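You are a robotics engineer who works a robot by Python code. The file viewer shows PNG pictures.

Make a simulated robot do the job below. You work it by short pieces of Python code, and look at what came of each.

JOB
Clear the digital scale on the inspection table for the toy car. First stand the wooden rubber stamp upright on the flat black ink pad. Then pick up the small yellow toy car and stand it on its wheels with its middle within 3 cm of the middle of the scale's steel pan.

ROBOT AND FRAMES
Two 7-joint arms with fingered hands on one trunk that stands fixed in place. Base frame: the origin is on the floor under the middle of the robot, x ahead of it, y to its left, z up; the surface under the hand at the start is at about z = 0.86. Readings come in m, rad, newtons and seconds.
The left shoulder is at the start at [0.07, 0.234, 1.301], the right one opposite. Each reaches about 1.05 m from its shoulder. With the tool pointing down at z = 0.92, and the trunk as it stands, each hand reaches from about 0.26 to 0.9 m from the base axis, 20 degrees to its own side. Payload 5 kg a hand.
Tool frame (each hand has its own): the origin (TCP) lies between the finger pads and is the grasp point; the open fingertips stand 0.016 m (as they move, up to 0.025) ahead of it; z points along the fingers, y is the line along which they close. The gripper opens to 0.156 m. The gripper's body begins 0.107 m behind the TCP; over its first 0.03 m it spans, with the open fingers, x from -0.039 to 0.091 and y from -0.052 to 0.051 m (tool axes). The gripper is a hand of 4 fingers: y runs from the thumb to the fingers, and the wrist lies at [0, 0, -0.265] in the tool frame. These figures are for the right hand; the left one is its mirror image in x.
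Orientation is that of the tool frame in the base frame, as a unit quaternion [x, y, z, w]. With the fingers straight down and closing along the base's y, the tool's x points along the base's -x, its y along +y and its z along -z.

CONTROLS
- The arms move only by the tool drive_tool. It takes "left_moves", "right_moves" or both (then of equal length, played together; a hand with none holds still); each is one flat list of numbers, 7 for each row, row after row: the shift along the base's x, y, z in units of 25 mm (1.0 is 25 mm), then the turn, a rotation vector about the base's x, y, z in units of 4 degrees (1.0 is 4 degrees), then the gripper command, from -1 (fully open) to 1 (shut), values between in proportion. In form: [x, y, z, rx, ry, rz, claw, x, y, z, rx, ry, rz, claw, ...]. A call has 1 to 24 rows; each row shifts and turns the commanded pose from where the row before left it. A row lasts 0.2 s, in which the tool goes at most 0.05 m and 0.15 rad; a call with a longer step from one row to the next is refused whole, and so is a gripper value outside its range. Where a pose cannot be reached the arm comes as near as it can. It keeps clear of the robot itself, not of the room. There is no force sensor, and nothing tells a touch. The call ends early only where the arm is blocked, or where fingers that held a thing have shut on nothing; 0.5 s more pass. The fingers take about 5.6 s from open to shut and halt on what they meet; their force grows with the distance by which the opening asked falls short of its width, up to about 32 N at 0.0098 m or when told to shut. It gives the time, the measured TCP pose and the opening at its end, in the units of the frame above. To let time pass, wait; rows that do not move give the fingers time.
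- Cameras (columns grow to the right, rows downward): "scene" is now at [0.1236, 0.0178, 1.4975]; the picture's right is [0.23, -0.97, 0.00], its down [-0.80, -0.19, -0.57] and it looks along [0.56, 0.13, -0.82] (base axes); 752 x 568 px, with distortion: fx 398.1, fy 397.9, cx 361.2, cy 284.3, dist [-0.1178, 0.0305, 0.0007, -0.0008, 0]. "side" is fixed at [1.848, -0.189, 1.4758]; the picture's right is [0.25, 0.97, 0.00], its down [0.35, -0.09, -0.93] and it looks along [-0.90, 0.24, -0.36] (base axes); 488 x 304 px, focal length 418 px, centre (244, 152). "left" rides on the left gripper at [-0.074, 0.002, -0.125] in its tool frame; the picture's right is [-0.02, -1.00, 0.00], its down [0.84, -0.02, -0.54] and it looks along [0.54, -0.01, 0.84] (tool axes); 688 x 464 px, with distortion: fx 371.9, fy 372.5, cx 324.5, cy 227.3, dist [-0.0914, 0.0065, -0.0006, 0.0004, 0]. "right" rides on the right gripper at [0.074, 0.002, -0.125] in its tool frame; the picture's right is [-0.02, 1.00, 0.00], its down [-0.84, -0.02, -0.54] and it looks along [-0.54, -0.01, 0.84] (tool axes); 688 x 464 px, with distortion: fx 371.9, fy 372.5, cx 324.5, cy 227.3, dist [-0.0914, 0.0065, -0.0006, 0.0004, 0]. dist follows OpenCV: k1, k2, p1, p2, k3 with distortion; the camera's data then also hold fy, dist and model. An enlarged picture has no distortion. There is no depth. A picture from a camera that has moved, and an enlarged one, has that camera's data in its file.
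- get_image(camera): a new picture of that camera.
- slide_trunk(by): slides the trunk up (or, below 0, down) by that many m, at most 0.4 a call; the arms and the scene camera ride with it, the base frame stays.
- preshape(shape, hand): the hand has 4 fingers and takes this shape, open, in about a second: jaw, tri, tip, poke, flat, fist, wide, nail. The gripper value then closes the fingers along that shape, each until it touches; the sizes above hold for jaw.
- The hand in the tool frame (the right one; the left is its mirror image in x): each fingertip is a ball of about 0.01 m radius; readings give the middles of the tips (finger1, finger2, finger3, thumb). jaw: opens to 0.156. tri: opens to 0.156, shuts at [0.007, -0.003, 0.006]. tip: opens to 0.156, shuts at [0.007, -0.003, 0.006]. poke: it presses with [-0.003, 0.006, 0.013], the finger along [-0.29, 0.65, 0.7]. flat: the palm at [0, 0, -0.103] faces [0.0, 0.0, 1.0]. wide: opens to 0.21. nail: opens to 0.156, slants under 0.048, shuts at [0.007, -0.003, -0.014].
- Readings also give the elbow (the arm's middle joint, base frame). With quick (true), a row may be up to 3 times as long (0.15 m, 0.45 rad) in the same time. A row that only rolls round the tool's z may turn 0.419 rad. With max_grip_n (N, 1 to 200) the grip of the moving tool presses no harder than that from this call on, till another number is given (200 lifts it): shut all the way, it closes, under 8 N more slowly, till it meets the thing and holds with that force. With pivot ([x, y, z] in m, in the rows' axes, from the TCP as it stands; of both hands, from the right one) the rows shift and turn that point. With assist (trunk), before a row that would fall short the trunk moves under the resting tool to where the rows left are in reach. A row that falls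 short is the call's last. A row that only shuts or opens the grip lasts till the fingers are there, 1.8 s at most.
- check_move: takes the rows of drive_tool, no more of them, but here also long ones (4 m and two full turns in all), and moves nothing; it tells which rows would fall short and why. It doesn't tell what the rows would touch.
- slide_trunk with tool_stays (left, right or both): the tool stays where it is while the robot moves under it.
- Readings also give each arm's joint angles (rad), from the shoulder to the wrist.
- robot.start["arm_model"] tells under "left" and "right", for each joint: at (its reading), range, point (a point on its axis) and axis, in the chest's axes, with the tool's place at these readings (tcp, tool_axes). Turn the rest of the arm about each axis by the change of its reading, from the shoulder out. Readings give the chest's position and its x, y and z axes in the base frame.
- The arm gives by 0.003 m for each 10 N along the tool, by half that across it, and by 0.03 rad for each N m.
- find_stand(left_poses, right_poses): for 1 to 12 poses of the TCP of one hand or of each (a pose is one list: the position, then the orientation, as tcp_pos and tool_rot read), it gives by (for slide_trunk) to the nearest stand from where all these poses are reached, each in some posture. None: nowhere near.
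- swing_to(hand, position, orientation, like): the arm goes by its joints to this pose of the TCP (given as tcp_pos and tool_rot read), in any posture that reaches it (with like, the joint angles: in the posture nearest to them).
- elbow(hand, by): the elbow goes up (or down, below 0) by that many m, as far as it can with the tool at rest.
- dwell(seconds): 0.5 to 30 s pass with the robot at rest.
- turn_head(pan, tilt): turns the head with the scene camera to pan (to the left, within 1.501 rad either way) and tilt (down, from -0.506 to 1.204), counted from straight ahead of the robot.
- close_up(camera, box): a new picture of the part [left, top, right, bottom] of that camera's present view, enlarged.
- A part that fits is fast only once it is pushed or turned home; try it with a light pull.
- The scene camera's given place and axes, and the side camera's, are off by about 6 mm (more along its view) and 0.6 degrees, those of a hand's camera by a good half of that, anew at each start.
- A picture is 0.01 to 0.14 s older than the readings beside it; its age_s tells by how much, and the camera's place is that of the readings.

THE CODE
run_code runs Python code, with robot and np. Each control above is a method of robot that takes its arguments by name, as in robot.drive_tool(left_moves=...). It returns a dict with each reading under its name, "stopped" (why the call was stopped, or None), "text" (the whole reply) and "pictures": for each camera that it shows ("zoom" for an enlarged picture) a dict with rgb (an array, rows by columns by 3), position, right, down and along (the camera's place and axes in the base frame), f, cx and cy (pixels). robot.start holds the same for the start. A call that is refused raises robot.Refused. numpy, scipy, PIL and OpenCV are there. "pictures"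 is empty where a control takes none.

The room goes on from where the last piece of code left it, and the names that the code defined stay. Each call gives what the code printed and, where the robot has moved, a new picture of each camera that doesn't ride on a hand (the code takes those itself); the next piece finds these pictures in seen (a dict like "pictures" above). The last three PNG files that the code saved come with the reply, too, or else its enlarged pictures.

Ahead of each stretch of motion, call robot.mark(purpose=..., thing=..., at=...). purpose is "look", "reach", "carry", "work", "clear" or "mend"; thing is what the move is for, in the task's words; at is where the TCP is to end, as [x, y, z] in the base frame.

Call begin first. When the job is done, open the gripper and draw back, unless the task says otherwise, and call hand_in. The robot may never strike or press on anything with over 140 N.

Request:
begin()

```text
The code runs in /workdir/runs/start0.
time: 0.0
left_tcp_pos: [0.5004, 0.4378, 1.2179]
left_tool_rot: [0.0, 1.0, 0.0, 0.001]
left_width: 0.1559
left_shape: jaw
left_fingertips: [[-0.022, 0.0883, 0.006], [0.0224, 0.0876, 0.006], [0.0226, -0.0875, 0.0059], [-0.0222, -0.0878, 0.006]]
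left_joint angles: [1.299, 1.44, -0.86, 1.73, -1.536, 2.011, -1.286]
left_elbow: [0.1453, 0.5799, 1.3]
right_tcp_pos: [0.5788, -0.1036, 1.1897]
right_tool_rot: [0.001, 1.0, -0.001, 0.001]
right_width: 0.1557
right_shape: jaw
right_fingertips: [[0.0216, 0.0868, 0.0056], [-0.0217, 0.0868, 0.0061], [-0.0223, -0.087, 0.0059], [0.022, -0.0865, 0.006]]
right_joint angles: [1.862, 0.742, -1.602, 1.607, -1.349, 1.728, 2.45]
right_elbow: [0.3389, -0.4455, 1.38]
trunk travel left (down, up): [-0.686, 0.254]
chest position: [0.0009, 0.0006, 1.2996]
chest axes: [[1.0, 0.0, -0.0002], [0.0, 1.0, -0.0001], [0.0002, 0.0001, 1.0]]
head pan, tilt: [0.236, 0.96]
at 0 s; pictures: scene, side
```

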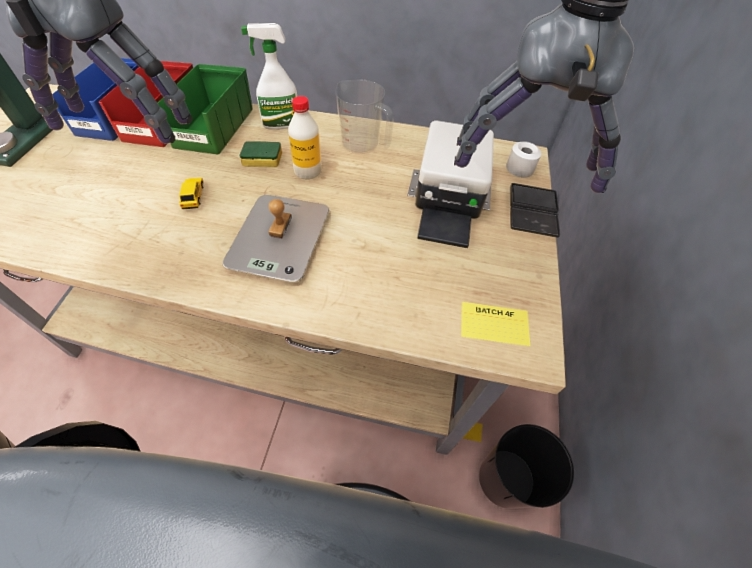

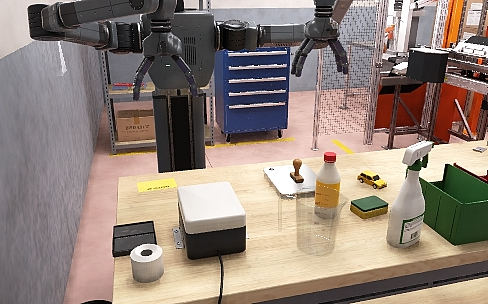

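```python
from PIL import Image
import cv2
print(robot.start.keys())
S=robot.start['pictures']
for k,v in S.items(): print(k,{a:b for a,b in v.items() if a!='rgb'})
def save(p,n): Image.fromarray(np.asarray(p['rgb']).astype('uint8')).save(n)
z1=robot.close_up(camera='scene',box=[215,180,345,290]); 
z2=robot.close_up(camera='scene',box=[400,130,580,260]); 
z3=robot.close_up(camera='scene',box=[150,160,240,228]); 
for i,z in enumerate([z1,z2,z3]):
    p=z['pictures']['zoom']; print({a:b for a,b in p.items() if a!='rgb'},p['rgb'].shape); save(p,f'z{i}.png')
print(robot.start['arm_model'])
```

```text
dict_keys(['stopped', 'text', 'time', 'left_tcp_pos', 'left_tool_rot', 'left_width', 'left_shape', 'left_fingertips', 'left_joint angles', 'left_elbow', 'right_tcp_pos', 'right_tool_rot', 'right_width', 'right_shape', 'right_fingertips', 'right_joint angles', 'right_elbow', 'trunk travel left (down, up)', 'chest position', 'chest axes', 'head pan, tilt', 'pictures', 'arm_model'])
scene {'position': array([0.1236, 0.0178, 1.4975]), 'right': array([ 2.332e-01, -9.724e-01,  1.000e-04]), 'down': array([-0.7966, -0.1911, -0.5735]), 'along': array([ 0.5577,  0.1337, -0.8192]), 'f': 398.1, 'cx': 361.2, 'cy': 284.3, 'fy': 397.9, 'dist': array([-0.1178,  0.0305,  0.0007, -0.0008,  0.    ]), 'model': 'radial', 'age_s': 0.132}
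right {'position': array([ 0.5042, -0.1009,  1.3133]), 'right': array([ 2.500e-02,  9.997e-01, -4.000e-04]), 'down': array([ 0.8384, -0.0208,  0.5448]), 'along': array([ 0.5447, -0.014 , -0.8386]), 'f': 371.9, 'cx': 324.5, 'cy': 227.3, 'fy': 372.5, 'dist': array([-0.0914,  0.0065, -0.0006,  0.0004,  0.    ]), 'model': 'radial', 'age_s': 0.112}
left {'position': array([0.5742, 0.4396, 1.3435]), 'right': array([ 2.470e-02, -9.997e-01,  4.000e-04]), 'down': array([-0.8381, -0.0205,  0.545 ]), 'along': array([-0.5449, -0.0139, -0.8384]), 'f': 371.9, 'cx': 324.5, 'cy': 227.3, 'fy': 372.5, 'dist': array([-0.0914,  0.0065, -0.0006,  0.0004,  0.    ]), 'model': 'radial', 'age_s': 0.136}
side {'position': array([ 1.848 , -0.189 ,  1.4758]), 'right': array([0.2528, 0.9675, 0.    ]), 'down': array([ 0.3506, -0.0916, -0.932 ]), 'along': array([-0.9017,  0.2357, -0.3624]), 'f': 417.6, 'cx': 244.0, 'cy': 152.0, 'age_s': 0.129}
{'position': array([0.1236, 0.0178, 1.4975]), 'right': array([ 2.332e-01, -9.724e-01,  1.000e-04]), 'down': array([-0.7966, -0.1911, -0.5735]), 'along': array([ 0.5577,  0.1337, -0.8192]), 'f': 2002.9, 'cx': 793.1, 'cy': 538.1, 'age_s': 0.132} (567, 752, 3)
{'position': array([0.1236, 0.0178, 1.4975]), 'right': array([ 2.332e-01, -9.724e-01,  1.000e-04]), 'down': array([-0.7966, -0.1911, -0.5735]), 'along': array([ 0.5577,  0.1337, -0.8192]), 'f': 1555.2, 'cx': -151.9, 'cy': 649.9, 'age_s': 0.132} (567, 752, 3)
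{'position': array([0.1236, 0.0178, 1.4975]), 'right': array([ 2.332e-01, -9.724e-01,  1.000e-04]), 'down': array([-0.7966, -0.1911, -0.5735]), 'along': array([ 0.5577,  0.1337, -0.8192]), 'f': 3060.9, 'cx': 1695.7, 'cy': 1003.1, 'age_s': 0.132} (567, 752, 3)
{'left': {'at': [1.29783, 1.43955, -0.8608, 1.72875, -1.53554, 2.00992, -1.28631], 'range': [[-1.15192, 2.96706], [-0.40143, 2.56563], [-2.56563, 2.56563], [0.03491, 2.51327], [-2.86234, 2.86234], [-2.00713, 2.00713], [-3.00197, 3.00197]], 'point': [[0.0698, 0.1568, 0.0001], [0.0698, 0.2334, 0.0001], [0.0831, 0.3379, -0.0036], [0.1436, 0.5785, 0.0017], [0.2698, 0.5758, 0.0603], [0.5004, 0.4377, 0.1825], [0.5004, 0.4377, 0.1275]], 'axis': [[0.0, -1.0, -0.0001], [0.2695, -0.0001, 0.963], [-0.1261, -0.9914, 0.0352], [0.418, -0.0852, -0.9044], [-0.8686, 0.2541, -0.4254], [0.2806, 0.9598, 0.0003], [-0.0003, -0.0002, 1.0]], 'slides': [False, False, False, False, False, False, False], 'tcp': [0.5005, 0.4377, -0.0821], 'tool_axes': [[-1.0, -0.0001, -0.0003], [-0.0001, 1.0, 0.0002], [0.0003, 0.0002, -1.0]]}, 'right': {'at': [1.86279, 0.74194, -1.60256, 1.6071, -1.34862, 1.72753, 2.45062], 'range': [[-1.15192, 2.96706], [-0.40143, 2.56563], [-2.56563, 2.56563], [0.03491, 2.51327], [-2.86234, 2.86234], [-2.00713, 2.00713], [-3.00197, 3.00197]], 'point': [[0.0698, -0.1571, 0.0001], [0.0698, -0.2337, 0.0001], [0.1442, -0.305, 0.0224], [0.3394, -0.447, 0.08], [0.4485, -0.3654, 0.1083], [0.5773, -0.1035, 0.1532], [0.5773, -0.1035, 0.0982]], 'axis': [[0.0, -1.0, -0.0001], [0.2879, 0.0001, -0.9577], [0.7059, -0.6758, 0.2122], [-0.2672, 0.0233, 0.9634], [0.6299, 0.7608, 0.1563], [-0.7703, 0.6377, -0.0003], [0.0004, 0.0, -1.0]], 'slides': [False, False, False, False, False, False, False], 'tcp': [0.5774, -0.1035, -0.1114], 'tool_axes':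 [[-1.0, 0.0007, -0.0004], [0.0007, 1.0, 0.0], [0.0004, 0.0, -1.0]]}}
at 0 s; pictures: z0.png, z1.png, z2.png
```

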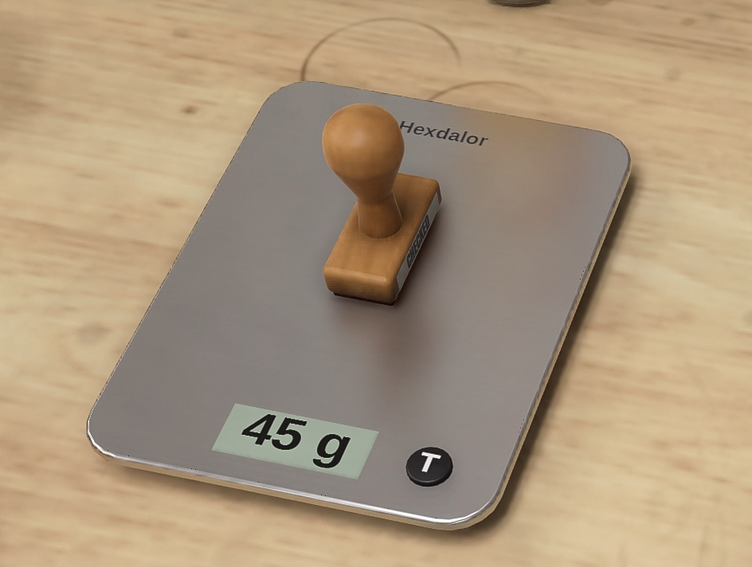

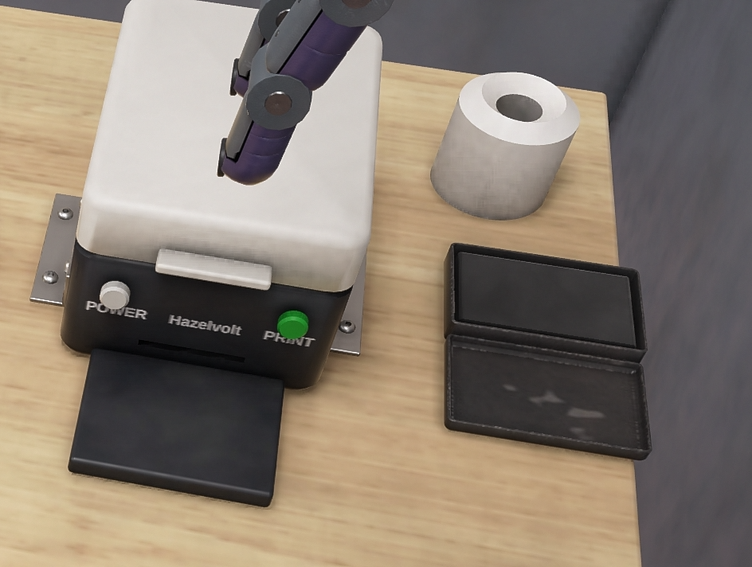

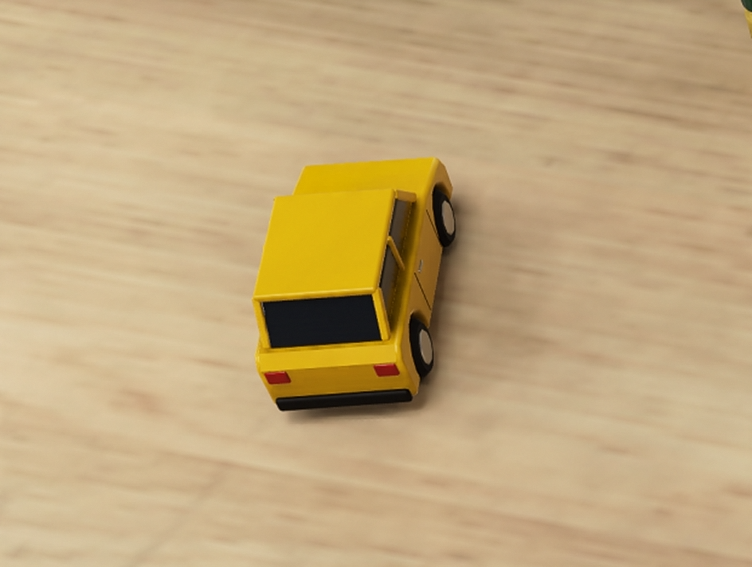

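```python
s1=robot.close_up(camera='side',box=[255,148,325,200]); 
s2=robot.close_up(camera='side',box=[100,210,180,270]); 
s3=robot.close_up(camera='side',box=[345,160,400,200]); 
for i,z in enumerate([s1,s2,s3]):
    p=z['pictures']['zoom']; print({a:b for a,b in p.items() if a!='rgb'},p['rgb'].shape); save(p,f's{i}.png')
```

```text
{'position': array([ 1.848 , -0.189 ,  1.4758]), 'right': array([0.2528, 0.9675, 0.    ]), 'down': array([ 0.3506, -0.0916, -0.932 ]), 'along': array([-0.9017,  0.2357, -0.3624]), 'f': 2441.5, 'cx': -24.9, 'cy': 23.4, 'age_s': 0.129} (304, 488, 3)
{'position': array([ 1.848 , -0.189 ,  1.4758]), 'right': array([0.2528, 0.9675, 0.    ]), 'down': array([ 0.3506, -0.0916, -0.932 ]), 'along': array([-0.9017,  0.2357, -0.3624]), 'f': 2115.9, 'cx': 770.9, 'cy': -293.9, 'age_s': 0.129} (304, 488, 3)
{'position': array([ 1.848 , -0.189 ,  1.4758]), 'right': array([0.2528, 0.9675, 0.    ]), 'down': array([ 0.3506, -0.0916, -0.932 ]), 'along': array([-0.9017,  0.2357, -0.3624]), 'f': 3173.9, 'cx': -732.6, 'cy': -60.8, 'age_s': 0.129} (304, 488, 3)
at 0 s; pictures: s0.png, s1.png, s2.png
```

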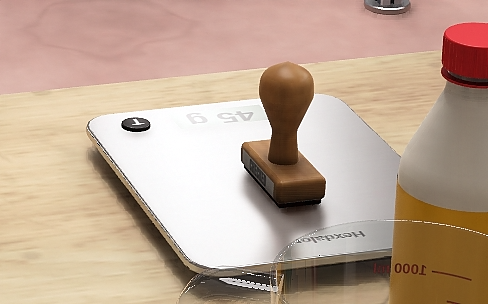

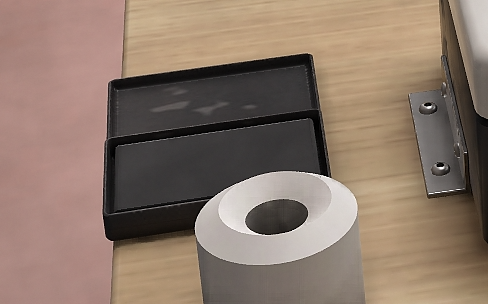

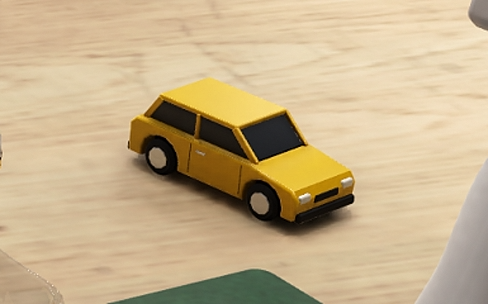

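```python
hr=robot.get_image(camera='right')['pictures']['right']; hl=robot.get_image(camera='left')['pictures']['left']
save(hr,'hr.png'); save(hl,'hl.png')
```

```text
at 0 s; pictures: hr.png, hl.png
```

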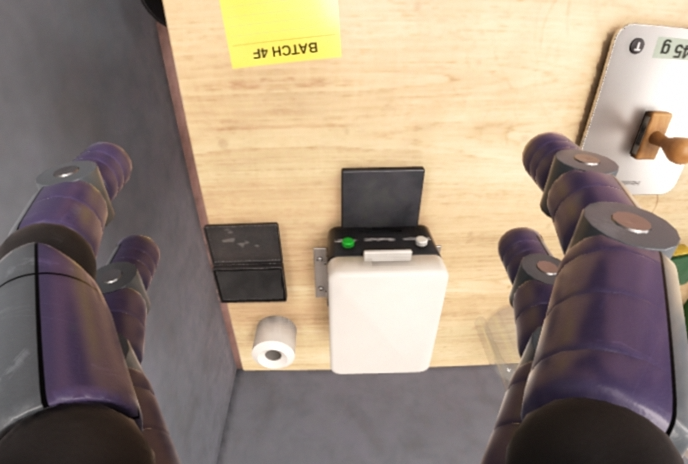

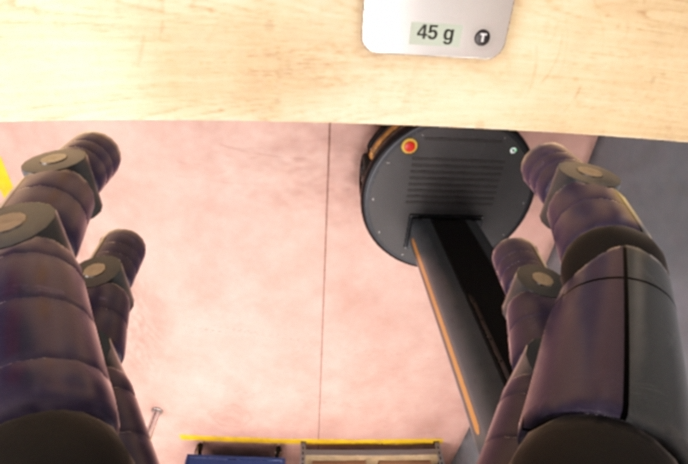

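```python
def ray(p,u,v):
    K=np.array([[p['f'],0,p['cx']],[0,p.get('fy',p['f']),p['cy']],[0,0,1.]])
    if 'dist' in p and p['dist'] is not None:
        x,y=cv2.undistortPointsIter(np.array([[[u,v]]],float),K,np.array(p['dist'],float),None,None,(3,100,1e-9))[0,0]
    else:
        x,y=(u-p['cx'])/p['f'],(v-p['cy'])/p['f']
    d=x*np.array(p['right'])+y*np.array(p['down'])+np.array(p['along'])
    return np.array(p['position'],float),d/np.linalg.norm(d)
def onz(p,u,v,z):
    o,d=ray(p,u,v); return o+d*(z-o[2])/d[2]
def tri(*obs):
    A=np.zeros((3,3));b=np.zeros(3);R=[]
    for p,u,v in obs:
        o,d=ray(p,u,v);M=np.eye(3)-np.outer(d,d);A+=M;b+=M@o;R.append((o,M))
    X=np.linalg.solve(A,b)
    return X.round(4),[round(float(np.linalg.norm(M@(X-o))),4) for o,M in R]
def proj(p,X):
    v=np.array(X)-p['position'];x,y,z=v@p['right'],v@p['down'],v@p['along'];x/=z;y/=z
    if 'dist' in p:
        k1,k2,p1,p2,k3=p['dist'];r=x*x+y*y;s=1+k1*r+k2*r*r
        x,y=x*s+2*p1*x*y+p2*(r+2*x*x),y*s+p1*(r+2*y*y)+2*p2*x*y
    return np.array([p['f']*x+p['cx'],p.get('fy',p['f'])*y+p['cy']])
Z=lambda r:r['pictures']['zoom']
z1,z2,z3,s1,s2,s3=[Z(a) for a in (z1,z2,z3,s1,s2,s3)]
r1=Z(robot.close_up(camera='right',box=[570,15,688,205]))
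r2=Z(robot.close_up(camera='right',box=[185,210,315,315]))
l1=Z(robot.close_up(camera='left',box=[350,0,530,80]))
save(r1,'r1.png');save(r2,'r2.png');save(l1,'l1.png')
```

```text
at 0 s; pictures: r1.png, r2.png, l1.png
```

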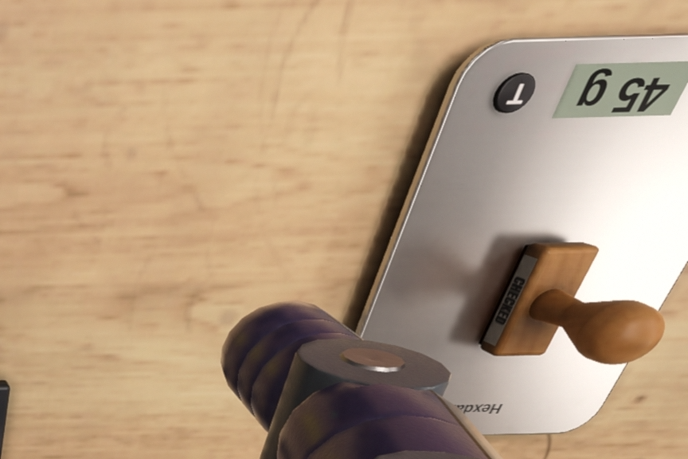

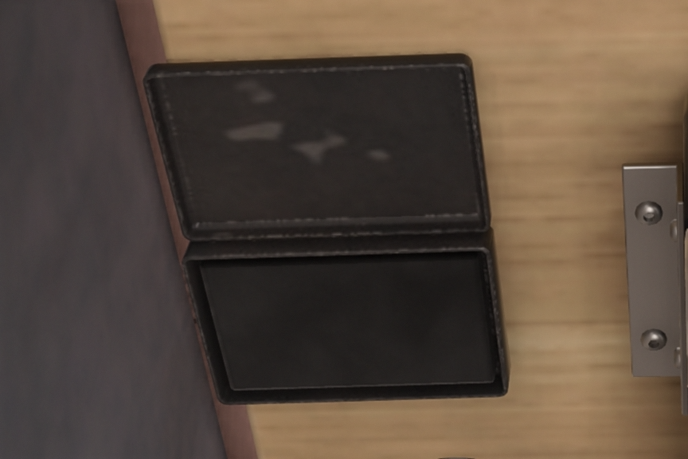

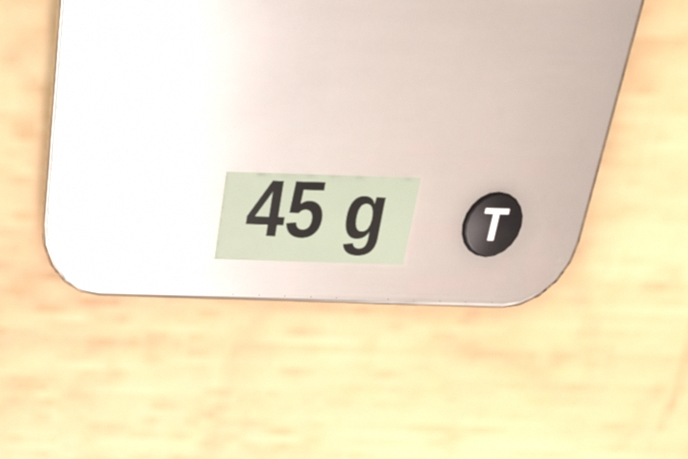

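```python
T=[(z1,430,463),(r1,516,92),(l1,494,223),(s1,136,123)]
print('T all',tri(*T)); print('T hands',tri(T[1],T[2])); print('T scene/side',tri(T[0],T[3]))
print('lcd far-left',tri((z1,235,404),(l1,227,172)), 'lcd near-left', tri((z1,212,451),(l1,216,258)))
print('lcd far-right',tri((z1,379,431),(l1,420,178),(r1,553,117)), tri((l1,420,178),(r1,553,117)))
print('lcd near-right',tri((z1,360,479),(l1,404,264),(r1,576,64)), tri((l1,404,264),(r1,576,64)))
print('knob',tri((z1,363,142),(r1,624,331),(s1,286,88)),tri((z1,363,142),(r1,624,331)),tri((r1,624,331),(s1,286,88)))
print('pad corners')
for a,b,c in [((460,252),(494,381),None),((629,277),(231,388),(113,208)),((634,345),(201,263),(116,146)),((456,318),(479,254),(312,120))]:
    o=[(z2,*a),(r2,*b)]
    print(tri(*o), tri(*o,(s2,*c)) if c else '')
print('screws',tri((z2,347,326),(r2,648,212),(s2,428,107)))
print('tin rim',tri((z2,452,243),(r2,506,392)),tri((z2,637,270),(r2,219,402),(s2,105,214)))
print('roll hole',tri((z2,517,107),(s2,277,216),(hr,273,355)))
print('car roof corners')
for a,b in [((254,297),(211,79)),((379,290),(160,95)),((393,189),(237,126)),((275,197),(286,109))]:
    print(tri((z3,*a),(s3,*b)))
print('wheels',tri((z3,426,347),(s3,157,158)),tri((z3,448,217),(s3,260,203)))
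```

```text
T all (array([0.5439, 0.2569, 0.879 ]), [0.0064, 0.0054, 0.0062, 0.0042])
T hands (array([0.5434, 0.255 , 0.8796]), [0.0056, 0.0056])
T scene/side (array([0.5447, 0.2584, 0.8784]), [0.0051, 0.0051])
lcd far-left (array([0.5498, 0.3433, 0.8883]), [0.0003, 0.0003]) lcd near-left (array([0.5265, 0.343 , 0.8879]), [0.0004, 0.0004])
lcd far-right (array([0.555 , 0.283 , 0.8801]), [0.0045, 0.0056, 0.0071]) (array([0.5551, 0.2804, 0.8781]), [0.0058, 0.0058])
lcd near-right (array([0.5315, 0.2824, 0.88  ]), [0.0041, 0.0058, 0.0072]) (array([0.5315, 0.28  , 0.8782]), [0.006, 0.006])
knob (array([0.65  , 0.3127, 0.9383]), [0.0059, 0.0024, 0.0053]) (array([0.6564, 0.3221, 0.9306]), [0.0013, 0.0013]) (array([0.6515, 0.3082, 0.939 ]), [0.0021, 0.0021])
pad corners
(array([ 0.9654, -0.1823,  0.8328]), [0.0028, 0.0028]) 
(array([ 0.9537, -0.2832,  0.8445]), [0.0049, 0.0049]) (array([ 0.9235, -0.274 ,  0.8724]), [0.008, 0.0036, 0.0049])
(array([ 0.8792, -0.2783,  0.8562]), [0.0052, 0.0052]) (array([ 0.8651, -0.2745,  0.8711]), [0.0077, 0.0033, 0.0046])
(array([ 0.889 , -0.1788,  0.8446]), [0.0043, 0.0043]) (array([ 0.8639, -0.1754,  0.8704]), [0.0079, 0.0032, 0.005])
screws (array([ 0.8524, -0.115 ,  0.862 ]), [0.0071, 0.0035, 0.0041])
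tin rim (array([ 0.9704, -0.1772,  0.8345]), [0.0033, 0.0033]) (array([ 0.9293, -0.2783,  0.8737]), [0.008, 0.0043, 0.004])
roll hole (array([ 1.0118, -0.1964,  0.9141]), [0.0084, 0.0045, 0.0043])
car roof corners
(array([0.6731, 0.5675, 0.8952]), [0.0057, 0.0057])
(array([0.6845, 0.5349, 0.8953]), [0.0052, 0.0052])
(array([0.724 , 0.5504, 0.896 ]), [0.0054, 0.0054])
(array([0.7125, 0.5819, 0.8959]), [0.0058, 0.0058])
wheels (array([0.6911, 0.5334, 0.8675]), [0.0057, 0.0057]) (array([0.7445, 0.5532, 0.8678]), [0.0056, 0.0056])
at 0 s; pictures: none, as the robot has not moved
```

```python
from scipy.spatial.transform import Rotation as Rot
from PIL import ImageDraw
st=robot.start
def tips(r,h): return np.array(r[h+'_tcp_pos'])+Rot.from_quat(r[h+'_tool_rot']).apply(np.array(r[h+'_fingertips']))
def draw(p,pts,n,rad=None):
    im=Image.fromarray(np.asarray(p['rgb']).astype('uint8'));d=ImageDraw.Draw(im)
    for X in pts:
        u,v=proj(p,X); r=3 if rad is None else p['f']*rad/((np.array(X)-p['position'])@p['along'])
        d.ellipse([u-r,v-r,u+r,v+r],outline=(0,255,0)); d.point([u,v],fill=(255,0,0))
    im.save(n)
f1=Z(robot.close_up(camera='scene',box=[440,90,630,200]))
f2=Z(robot.close_up(camera='scene',box=[20,60,200,150]))
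draw(f1,tips(st,'right'),'f1.png',0.01);draw(f2,tips(st,'left'),'f2.png',0.01);draw(hr,tips(st,'right'),'f3.png',0.01)
for p,h in((f1,'right'),(f2,'left'),(hr,'right'),(hl,'left')): print([proj(p,X).round() for X in tips(st,h)])
```

```text
[array([102., 354.]), array([112., 283.]), array([612., 351.]), array([626., 433.])]
[array([263., 297.]), array([182., 364.]), array([628., 433.]), array([694., 360.])]
[array([549., 154.]), array([520., 246.]), array([130., 255.]), array([ 98., 163.])]
[array([ 96., 149.]), array([127., 243.]), array([516., 251.]), array([551., 159.])]
at 0 s; pictures: f1.png, f2.png, f3.png
```

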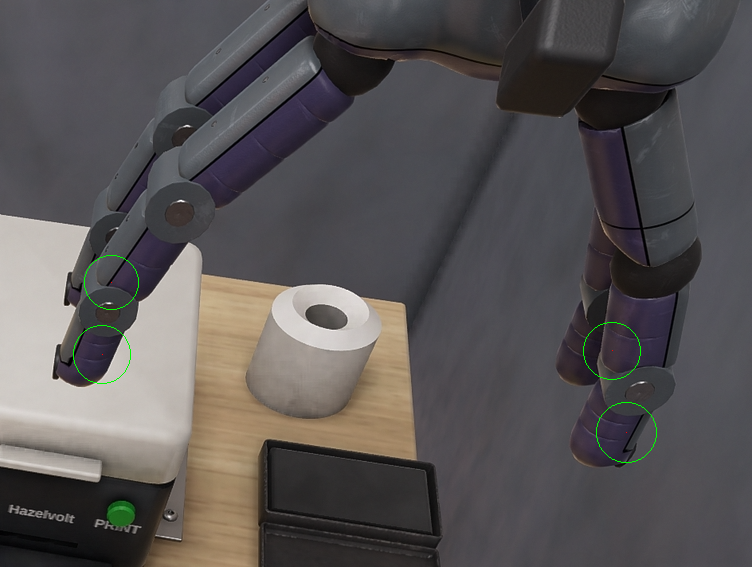

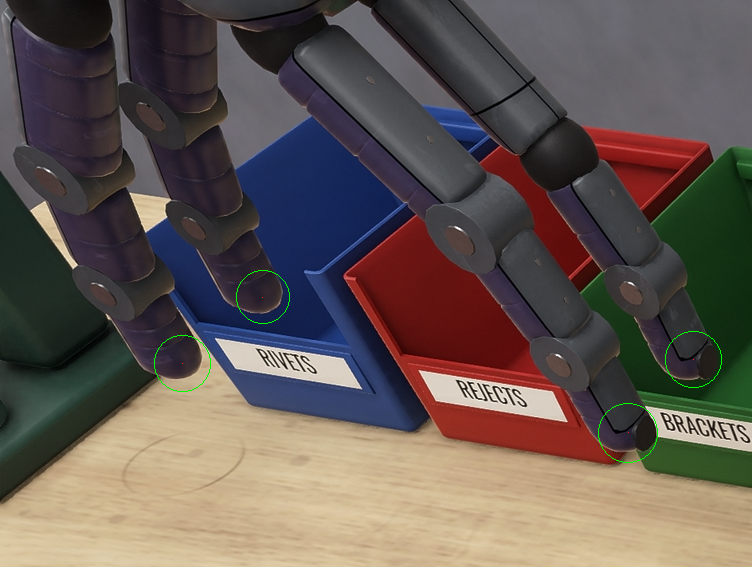

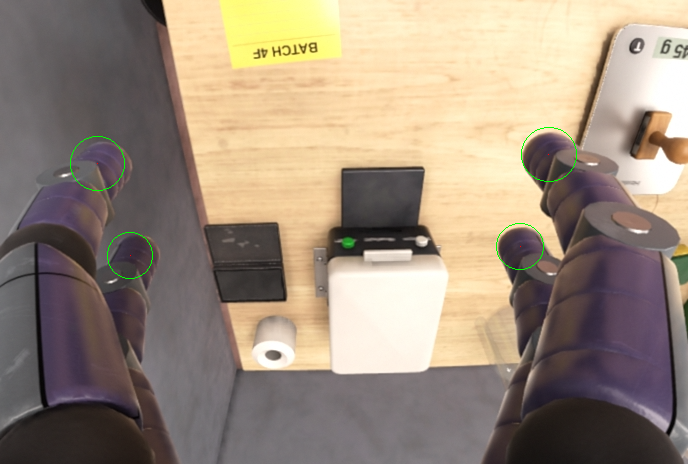

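```python
from scipy.optimize import least_squares
for p in (z1,z2,z3,f1,f2,S['scene']): p['cam']='scene'
for p in (s1,s2,s3,S['side']): p['cam']='side'
for p in (r1,r2,hr): p['cam']='right'
for p in (l1,hl): p['cam']='left'
cams=['scene','side','right','left']
E={c:np.zeros(6) for c in cams}
def cor(p,e=None):
    e=E[p['cam']] if e is None else e
    R=np.array([p['right'],p['down'],p['along']]).T
    q=dict(p); q['position']=p['position']+R@e[:3]; R2=R@Rot.from_rotvec(e[3:]).as_matrix()
    q['right'],q['down'],q['along']=R2.T; return q
PT={
'T':T,
'lcdFL':[(z1,235,404),(l1,227,172),(r1,670,114)],'lcdNL':[(z1,212,451),(l1,216,258)],
'lcdFR':[(z1,379,431),(l1,420,178),(r1,553,117)],'lcdNR':[(z1,360,479),(l1,404,264),(r1,576,64)],
'knob':[(z1,363,142),(r1,626,331),(s1,286,88)],
'padFL':[(z2,460,252),(r2,494,381)],'padFR':[(z2,629,277),(r2,231,388),(s2,113,208)],
'padNR':[(z2,634,345),(r2,201,263),(s2,116,146)],'padNL':[(z2,456,318),(r2,479,254),(s2,312,120)],
'screw':[(z2,347,326),(r2,648,212),(s2,428,107)],
'roll':[(z2,517,107),(s2,277,216),(hr,273,355)],
'c1':[(z3,254,297),(s3,211,79)],'c2':[(z3,379,290),(s3,160,95)],'c3':[(z3,393,189),(s3,237,126)],'c4':[(z3,275,197),(s3,286,109)],
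'wR':[(z3,426,347),(s3,157,158)],'wF':[(z3,448,217),(s3,260,203)],
'green':[(z2,293,322),(hr,348,243)],'white':[(z2,114,293),(hr,422,241)],
}
KN=[]
for p,h,uv,sg in [(f1,'right',[(82,362),None,(583,360),(599,438)],4),(f2,'left',[(257,288),(175,353),(624,424),(683,352)],4),(hr,'right',[(550,160),(521,250),(136,258),(104,169)],2.5),(hl,'left',[(94,159),(123,251),(514,260),(548,169)],2.5)]:
    for X,a in zip(tips(st,h),uv):
        if a: KN.append((p,X,a,sg))
def BA(verbose=True):
    names=list(PT); X0=np.array([tri(*PT[n])[0] for n in names])
    def res(x):
        e={c:x[6*i:6*i+6] for i,c in enumerate(cams)}; X=x[24:].reshape(-1,3); r=[]
        for c in cams:
            k=1 if c in('scene','side') else .55
            r+=list(e[c]/(k*np.array([.004,.004,.006,.007,.007,.007])))
        for n,Xi in zip(names,X):
            for p,u,v in PT[n]: r+=list((proj(cor(p,e[p['cam']]),Xi)-(u,v))/(max(1.0,p['f']/700)*(2 if n=='knob' else 1)))
        for p,Xi,a,sg in KN: r+=list((proj(cor(p,e[p['cam']]),Xi)-a)/sg)
        return np.array(r)
    s=least_squares(res,np.r_[np.zeros(24),X0.ravel()],x_scale=.01)
    for i,c in enumerate(cams): E[c]=s.x[6*i:6*i+6]
    sd=np.sqrt(np.diag(np.linalg.inv(s.jac.T@s.jac)))[24:].reshape(-1,3)
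    P=dict(zip(names,s.x[24:].reshape(-1,3)))
    if verbose:
        print('cost',s.cost,len(s.fun),np.abs(s.fun).max())
        for c in cams: print(c,E[c].round(4))
        for n,d in zip(names,sd): print(n,P[n].round(4),d.round(4))
    return P
P=BA()
```

```text
cost 13.061236480015507 156 1.492363798999458
scene [ 0.0021  0.0007 -0.0058 -0.0025  0.0077 -0.0066]
side [ 0.0008 -0.0005  0.001   0.0017  0.0007 -0.0016]
right [-0.002  -0.0012 -0.0026  0.0038  0.0034 -0.0032]
left [ 0.001  -0.003  -0.0002  0.0057  0.0008 -0.0024]
T [0.5436 0.2554 0.8786] [0.001  0.0008 0.0015]
lcdFL [0.5552 0.3404 0.8764] [0.001  0.0009 0.0017]
lcdNL [0.5313 0.3402 0.8766] [0.001  0.0009 0.0021]
lcdFR [0.5553 0.2809 0.877 ] [0.001  0.0008 0.0016]
lcdNR [0.5316 0.2802 0.8769] [0.001  0.0009 0.0016]
knob [0.6462 0.3111 0.9406] [0.0016 0.0024 0.0026]
padFL [ 0.9203 -0.1774  0.874 ] [0.0077 0.002  0.0074]
padFR [ 0.9211 -0.276   0.8749] [0.0027 0.0015 0.0025]
padNR [ 0.8622 -0.2766  0.8737] [0.0026 0.0015 0.0026]
padNL [ 0.861  -0.1776  0.8727] [0.0024 0.0012 0.0025]
screw [ 0.8497 -0.1174  0.8642] [0.0023 0.0011 0.0024]
roll [ 1.0095 -0.1981  0.916 ] [0.003  0.0014 0.0022]
c1 [0.6722 0.5653 0.895 ] [0.0024 0.0023 0.0027]
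c2 [0.6837 0.5324 0.8951] [0.0024 0.0021 0.0026]
c3 [0.7233 0.548  0.8958] [0.0024 0.0021 0.0026]
c4 [0.7117 0.5796 0.8957] [0.0024 0.0023 0.0027]
wR [0.6903 0.5309 0.8674] [0.0024 0.0021 0.0027]
wF [0.7439 0.5507 0.8676] [0.0025 0.0021 0.0027]
green [ 0.7807 -0.0776  0.9206] [0.0045 0.0011 0.0048]
white [0.78   0.0188 0.9202] [0.0038 0.0013 0.0041]
at 0 s; pictures: none, as the robot has not moved
```

```python
C=cor
def T3(*o): return tri(*[(cor(p),u,v) for p,u,v in o])
def OZ(p,u,v,z): return onz(cor(p),u,v,z).round(4)
print('pan edges')
for uv in [(92,410),(270,97),(305,81),(605,129),(630,170),(497,500),(450,523),(110,456)]: print(uv,OZ(z1,*uv,.877))
print('stamp bottom near', OZ(z1,334,295,.877),OZ(z1,393,305,.877),' far',OZ(s1,279,208,.877),OZ(s1,322,203,.877))
print('block top', T3((z1,393,281),(r1,528,245),(s1,243,143)), T3((z1,437,180),(r1,496,354),(s1,277,183)),T3((r1,544,354),(s1,324,178)),T3((z1,326,268),(r1,598,245)))
for uv in [(527,244),(599,244),(545,355),(495,355)]: print(OZ(r1,*uv,.896))
k=P['knob']
print('knob dia',82/z1['f']*((k-z1['position'])@z1['along']),55/s1['f']*((k-s1['position'])@s1['along']))
for z in np.arange(.875,.965,.005): print(round(z,3),proj(cor(s1),[k[0],k[1],z]).round(), proj(cor(z1),[k[0],k[1],z]).round())
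sc,sd=S['scene'],S['side']
print('bottle cap',T3((sc,301,101),(sd,330,154)))
print('spray',T3((sc,268,28),(sd,417,146)))
print('jug rim',T3((sc,361,91),(sd,320,200)))
print('printer top',T3((hr,330,262),(sc,490,185),(sd,178,187)),T3((hr,444,260),(sc,420,172),(sd,228,182)),T3((hr,332,371),(sc,493,128),(sd,185,222)))
print('sponge',T3((sc,261,149),(sd,369,203)))
print('green bin near corner',OZ(sc,218,154,.86),OZ(sc,172,147,.86))
print('table right edge',OZ(sc,565,386,.86),OZ(sc,548,148,.86))
print('wall foot',OZ(sc,560,420,0),OZ(sc,560,530,0),OZ(hr,238,368,0),OZ(hr,160,50,0))
save(sc,'sc.png')
Image.fromarray(sd['rgb'].astype('uint8')).resize((1464,912),Image.LANCZOS).save('sd.png')
```

```text
pan edges
(92, 410) [0.5379 0.3946 0.877 ]
(270, 97) [0.7221 0.394  0.877 ]
(305, 81) [0.7356 0.3827 0.877 ]
(605, 129) [0.7392 0.243  0.877 ]
(630, 170) [0.7175 0.2252 0.877 ]
(497, 500) [0.5347 0.2253 0.877 ]
(450, 523) [0.52   0.2392 0.877 ]
(110, 456) [0.5185 0.378  0.877 ]
stamp bottom near [0.6182 0.3237 0.877 ] [0.6189 0.2982 0.877 ]  far [0.6744 0.2985 0.877 ] [0.6743 0.3248 0.877 ]
block top (array([0.6179, 0.2945, 0.8907]), [0.0022, 0.0057, 0.0037]) (array([0.6763, 0.2962, 0.8937]), [0.0007, 0.0005, 0.0004]) (array([0.6773, 0.3236, 0.894 ]), [0.0002, 0.0002]) (array([0.6166, 0.3229, 0.8937]), [0.0011, 0.0011])
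[0.6139 0.2812 0.896 ]
[0.6147 0.3195 0.896 ]
[0.677  0.3221 0.896 ]
[0.6764 0.2934 0.896 ]
knob dia 0.03221622166580816 0.03143716477937897
0.875 [282. 189.] [387. 255.]
0.88 [282. 181.] [385. 247.]
0.885 [282. 173.] [383. 239.]
0.89 [283. 165.] [381. 230.]
0.895 [283. 157.] [380. 222.]
0.9 [284. 149.] [378. 213.]
0.905 [284. 141.] [376. 205.]
0.91 [284. 133.] [374. 196.]
0.915 [285. 125.] [372. 187.]
0.92 [285. 117.] [370. 179.]
0.925 [286. 109.] [368. 170.]
0.93 [286. 101.] [366. 161.]
0.935 [287.  93.] [364. 151.]
0.94 [287.  85.] [361. 142.]
0.945 [287.  77.] [359. 133.]
0.95 [288.  69.] [357. 123.]
0.955 [288.  61.] [355. 114.]
0.96 [289.  53.] [353. 104.]
bottle cap (array([0.8577, 0.3193, 1.0499]), [0.0006, 0.0006])
spray (array([1.0359, 0.4561, 1.1231]), [0.0028, 0.0028])
jug rim (array([1.0152, 0.224 , 0.9999]), [0.0019, 0.0019])
printer top (array([ 0.7825, -0.1004,  0.9648]), [0.0048, 0.0049, 0.0017]) (array([0.7851, 0.0419, 0.9633]), [0.0072, 0.0062, 0.0014]) (array([ 0.9865, -0.1019,  0.9697]), [0.0038, 0.0046, 0.003])
sponge (array([0.8781, 0.4494, 0.8899]), [0.0005, 0.0005])
green bin near corner [0.8712 0.5752 0.86  ] [0.8737 0.716  0.86  ]
table right edge [ 0.4328 -0.2803  0.86  ] [ 1.1244 -0.2783  0.86  ]
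wall foot [ 0.7045 -0.6516  0.    ] [ 0.3155 -0.6491  0.    ] [ 2.2915 -0.6321  0.    ] [ 0.6387 -0.6513  0.    ]
at 0 s; pictures: sc.png, sd.png
```

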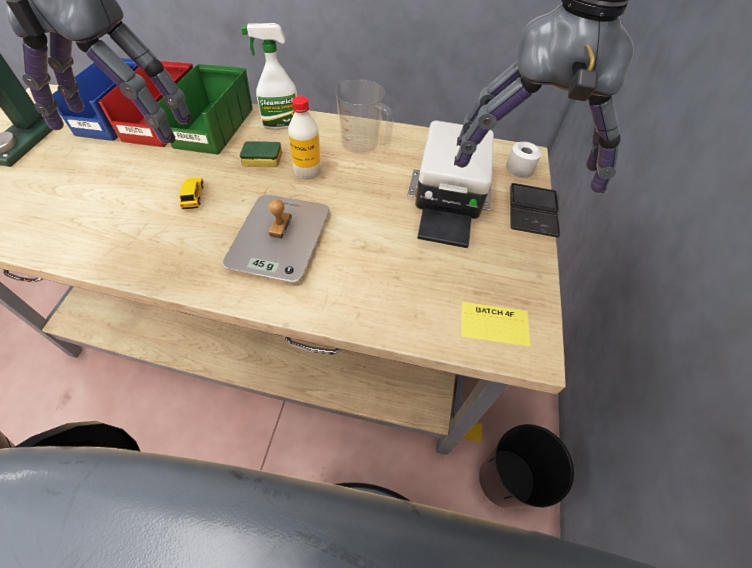

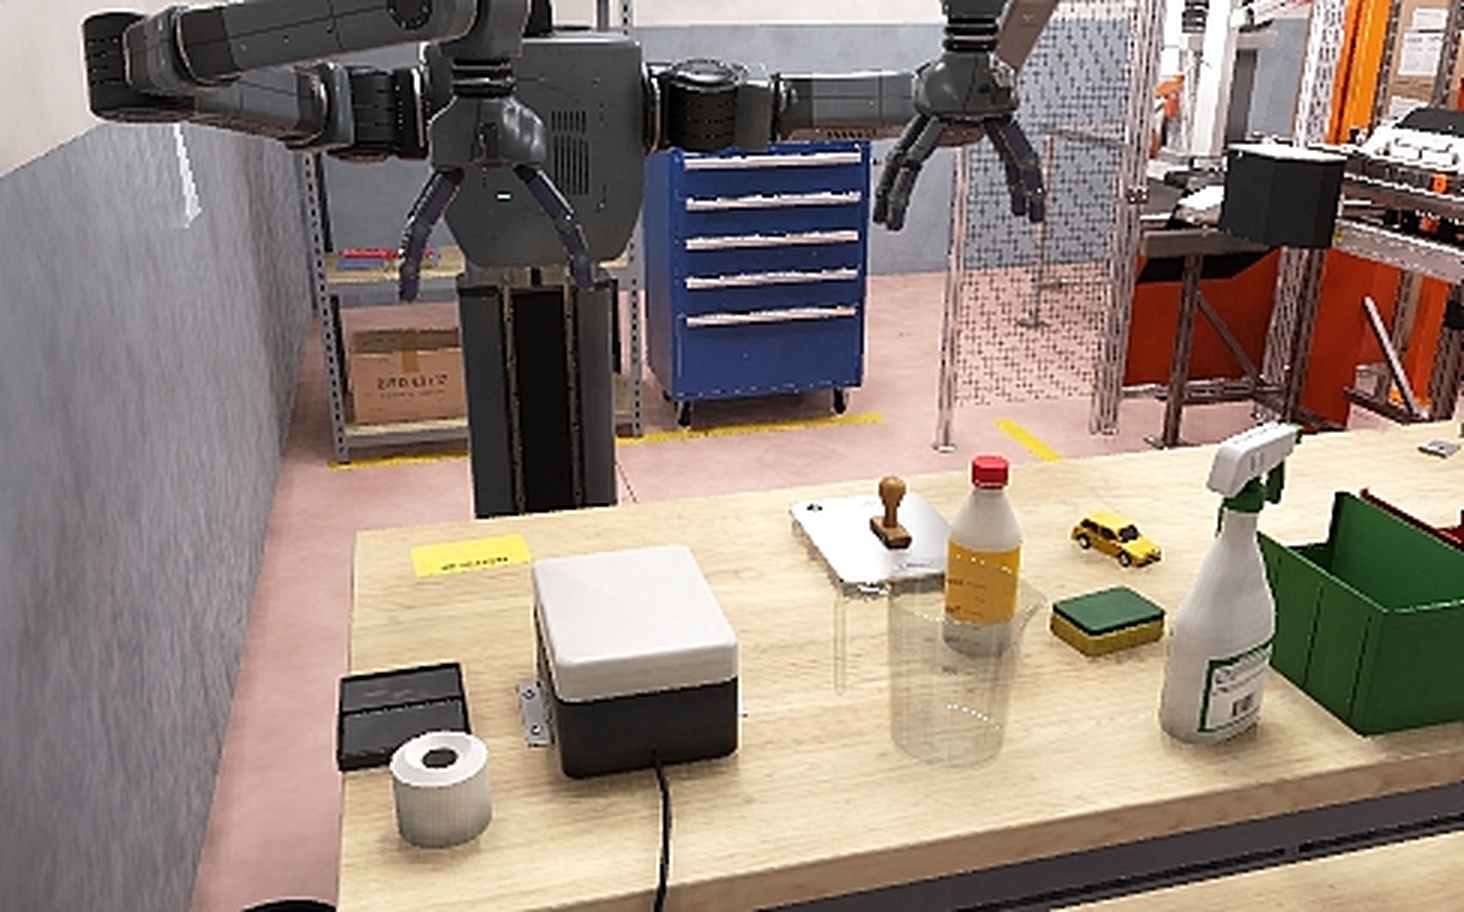

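```python
from scipy.spatial.transform import Slerp
from scipy.interpolate import PchipInterpolator, CubicSpline
R0=Rot.from_quat([0,1,0,0])
def ori(head,tilt): return Rot.from_euler('z',head,degrees=True)*Rot.from_euler('y',-tilt,degrees=True)*R0
G=lambda w: float(np.clip(1-2*w/0.156,-1,1))
def bez(pts,s):
    pts=[np.array(p,float) for p in pts]
    while len(pts)>1: pts=[a*(1-s)+b*s for a,b in zip(pts,pts[1:])]
    return pts[0]
def ease(t): return t*t*(3-2*t)
def path(pts,Ra,Rb,n,r0=0,r1=1):
    sl=Slerp([0,1],Rot.concatenate([Ra,Rb])); ts=np.linspace(0,1,n+1)
    return [bez(pts,ease(t)) for t in ts],[sl(ease(np.clip((t-r0)/(r1-r0),0,1))) for t in ts]
def rows(ps,Rs,g):
    out=[]
    for i in range(1,len(ps)):
        d=ps[i]-ps[i-1]; rv=(Rs[i]*Rs[i-1].inv()).as_rotvec()
        assert np.linalg.norm(d)<.05 and np.linalg.norm(rv)<.15,(i,np.linalg.norm(d),np.linalg.norm(rv))
        out+=list(d/.025)+list(np.degrees(rv)/4)+[g[i-1] if hasattr(g,'__len__') else g]
    return [float(x) for x in out]
def pose(r,h): return np.array(r[h+'_tcp_pos']),Rot.from_quat(r[h+'_tool_rot'])
def longrow(pa,Ra,pb,Rb,g=0): return [float(x) for x in list((np.array(pb)-pa)/.025)+list(np.degrees((Rb*Ra.inv()).as_rotvec())/4)+[g]]
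p0,Rr=pose(st,'right')
knob=np.array([.6465,.311,.9405]); pad=np.array([.891,-.227,.874])
for tilt,h in [(20,80),(25,80),(25,90),(30,85)]:
    Ra,Rb=ori(h,tilt),ori(h-90,tilt)
    W=[(p0,Rr),(knob-Ra.apply([0,0,.09]),Ra),(knob,Ra),(knob+[0,-.02,.12],Ra),(np.array([.74,0,1.1]),ori(h-45,tilt)),(pad+[-.01,0,.18],Rb),(pad+[0,0,.065],Rb)]
    m=sum([longrow(*a,*b) for a,b in zip(W,W[1:])],[])
    print(tilt,h,Ra.apply([0,0,1]).round(2),robot.check_move(right_moves=m)['text'])
```

```text
20 80 [ 0.06  0.34 -0.94] every row is in reach
right fingertips at the last pose, as now bent (base frame): [[0.886, -0.138, 0.925], [0.927, -0.145, 0.94], [0.897, -0.316, 0.94], [0.856, -0.309, 0.925]]
25 80 [ 0.07  0.42 -0.91] every row is in reach
right fingertips at the last pose, as now bent (base frame): [[0.888, -0.138, 0.924], [0.927, -0.145, 0.942], [0.897, -0.316, 0.942], [0.858, -0.309, 0.923]]
25 90 [ 0.    0.42 -0.91] every row is in reach
right fingertips at the last pose, as now bent (base frame): [[0.872, -0.14, 0.924], [0.912, -0.14, 0.942], [0.912, -0.314, 0.942], [0.872, -0.314, 0.923]]
30 85 [ 0.04  0.5  -0.87] every row is in reach
right fingertips at the last pose, as now bent (base frame): [[0.881, -0.139, 0.922], [0.919, -0.142, 0.944], [0.904, -0.315, 0.944], [0.866, -0.312, 0.922]]
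at 0 s; pictures: scene, side
```

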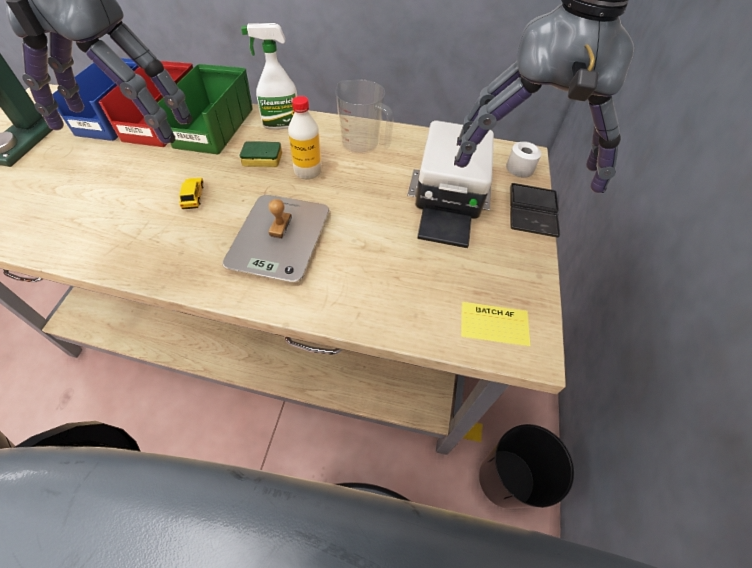

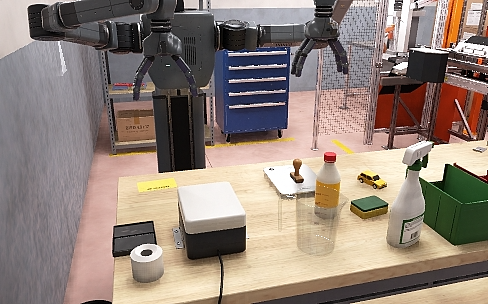

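```python
Ra,Rb=ori(80,25),ori(-10,25)
pre=knob-Ra.apply([0.007,-0.003,.075])
robot.mark(purpose='reach',thing='wooden rubber stamp',at=[float(x) for x in knob-Ra.apply([.007,-.003,.006])])
r=robot.preshape(shape='tri',hand='right'); print(r['right_fingertips'],r['right_width'])
p,R=pose(r,'right')
ps,Rs=path([p,[.61,.16,1.17],pre],R,Ra,17)
r=robot.drive_tool(right_moves=rows(ps,Rs,G(.07))); print(r['text'])
h1=robot.get_image(camera='right')['pictures']['right']; h1['cam']='right'
draw(cor(h1),list(tips(r,'right'))+[knob],'h1.png',.01)
```

```text
[[0.0216, 0.0868, 0.0056], [-0.0217, 0.0868, 0.0061], [-0.0223, -0.087, 0.0059], [0.022, -0.0865, 0.006]] 0.1557
time: 4.8
left_tcp_pos: [0.5006, 0.4379, 1.2177]
left_tool_rot: [0.0, 1.0, 0.0, 0.001]
left_width: 0.1559
left_shape: jaw
left_fingertips: [[-0.022, 0.0883, 0.006], [0.0224, 0.0876, 0.006], [0.0226, -0.0875, 0.0059], [-0.0222, -0.0878, 0.006]]
left_joint angles: [1.297, 1.44, -0.862, 1.73, -1.536, 2.007, -1.286]
left_elbow: [0.1438, 0.5787, 1.3025]
right_tcp_pos: [0.6391, 0.2866, 1.0119]
right_tool_rot: [-0.628, 0.748, 0.14, 0.163]
right_width: 0.0688
right_shape: tri
right_fingertips: [[0.0217, 0.0443, 0.0053], [-0.0226, 0.044, 0.0055], [-0.0215, -0.0445, 0.0066], [0.0216, -0.0438, 0.006]]
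right_joint angles: [1.463, -0.016, -1.562, 0.977, -1.477, 1.126, 1.122]
right_elbow: [0.4172, -0.1954, 1.264]
right joints allow a turn about the tool's z of: [1.92, -4.014]
trunk travel left (down, up): [-0.686, 0.254]
chest position: [0.0004, -0.0005, 1.302]
chest axes: [[1.0, 0.0, -0.0002], [0.0, 1.0, 0.0], [0.0002, 0.0, 1.0]]
head pan, tilt: [0.236, 0.96]
at 5 s; pictures: scene, side, h1.png
```

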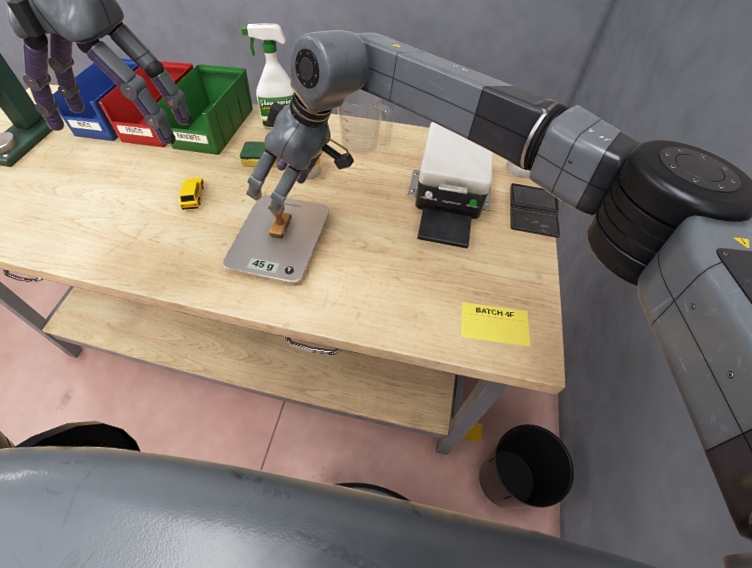

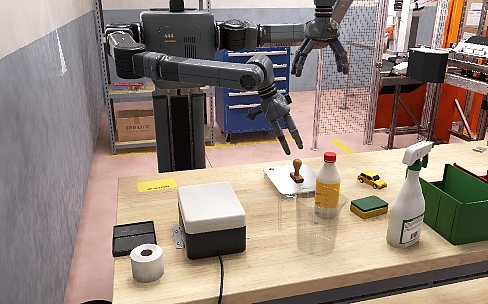

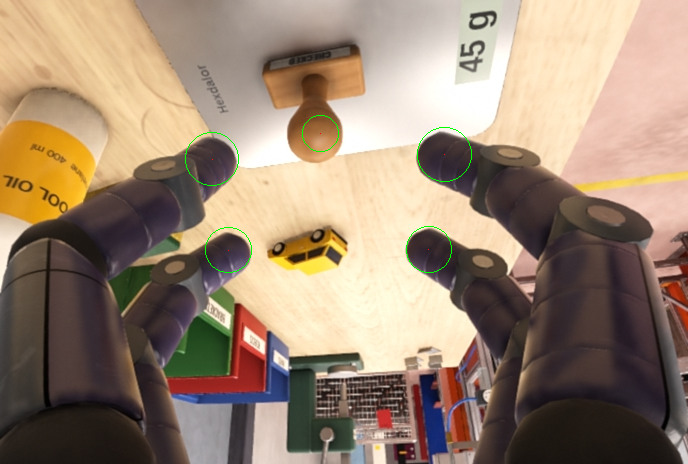

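```python
rA=r
h2=Z(robot.close_up(camera='right',box=[225,35,405,170])); h2['cam']='right'
h3=Z(robot.close_up(camera='right',box=[170,100,490,300])); h3['cam']='right'
s4=Z(robot.close_up(camera='side',box=[250,125,340,190])); s4['cam']='side'
h4=Z(robot.close_up(camera='right',box=[250,212,366,290])); h4['cam']='right'
save(h2,'h2.png'); draw(cor(h3),list(tips(r,'right')),'h3.png',.0096); draw(cor(s4),list(tips(r,'right')),'s4.png',.0096)
```

```text
at 5 s; pictures: h2.png, h3.png, s4.png
```

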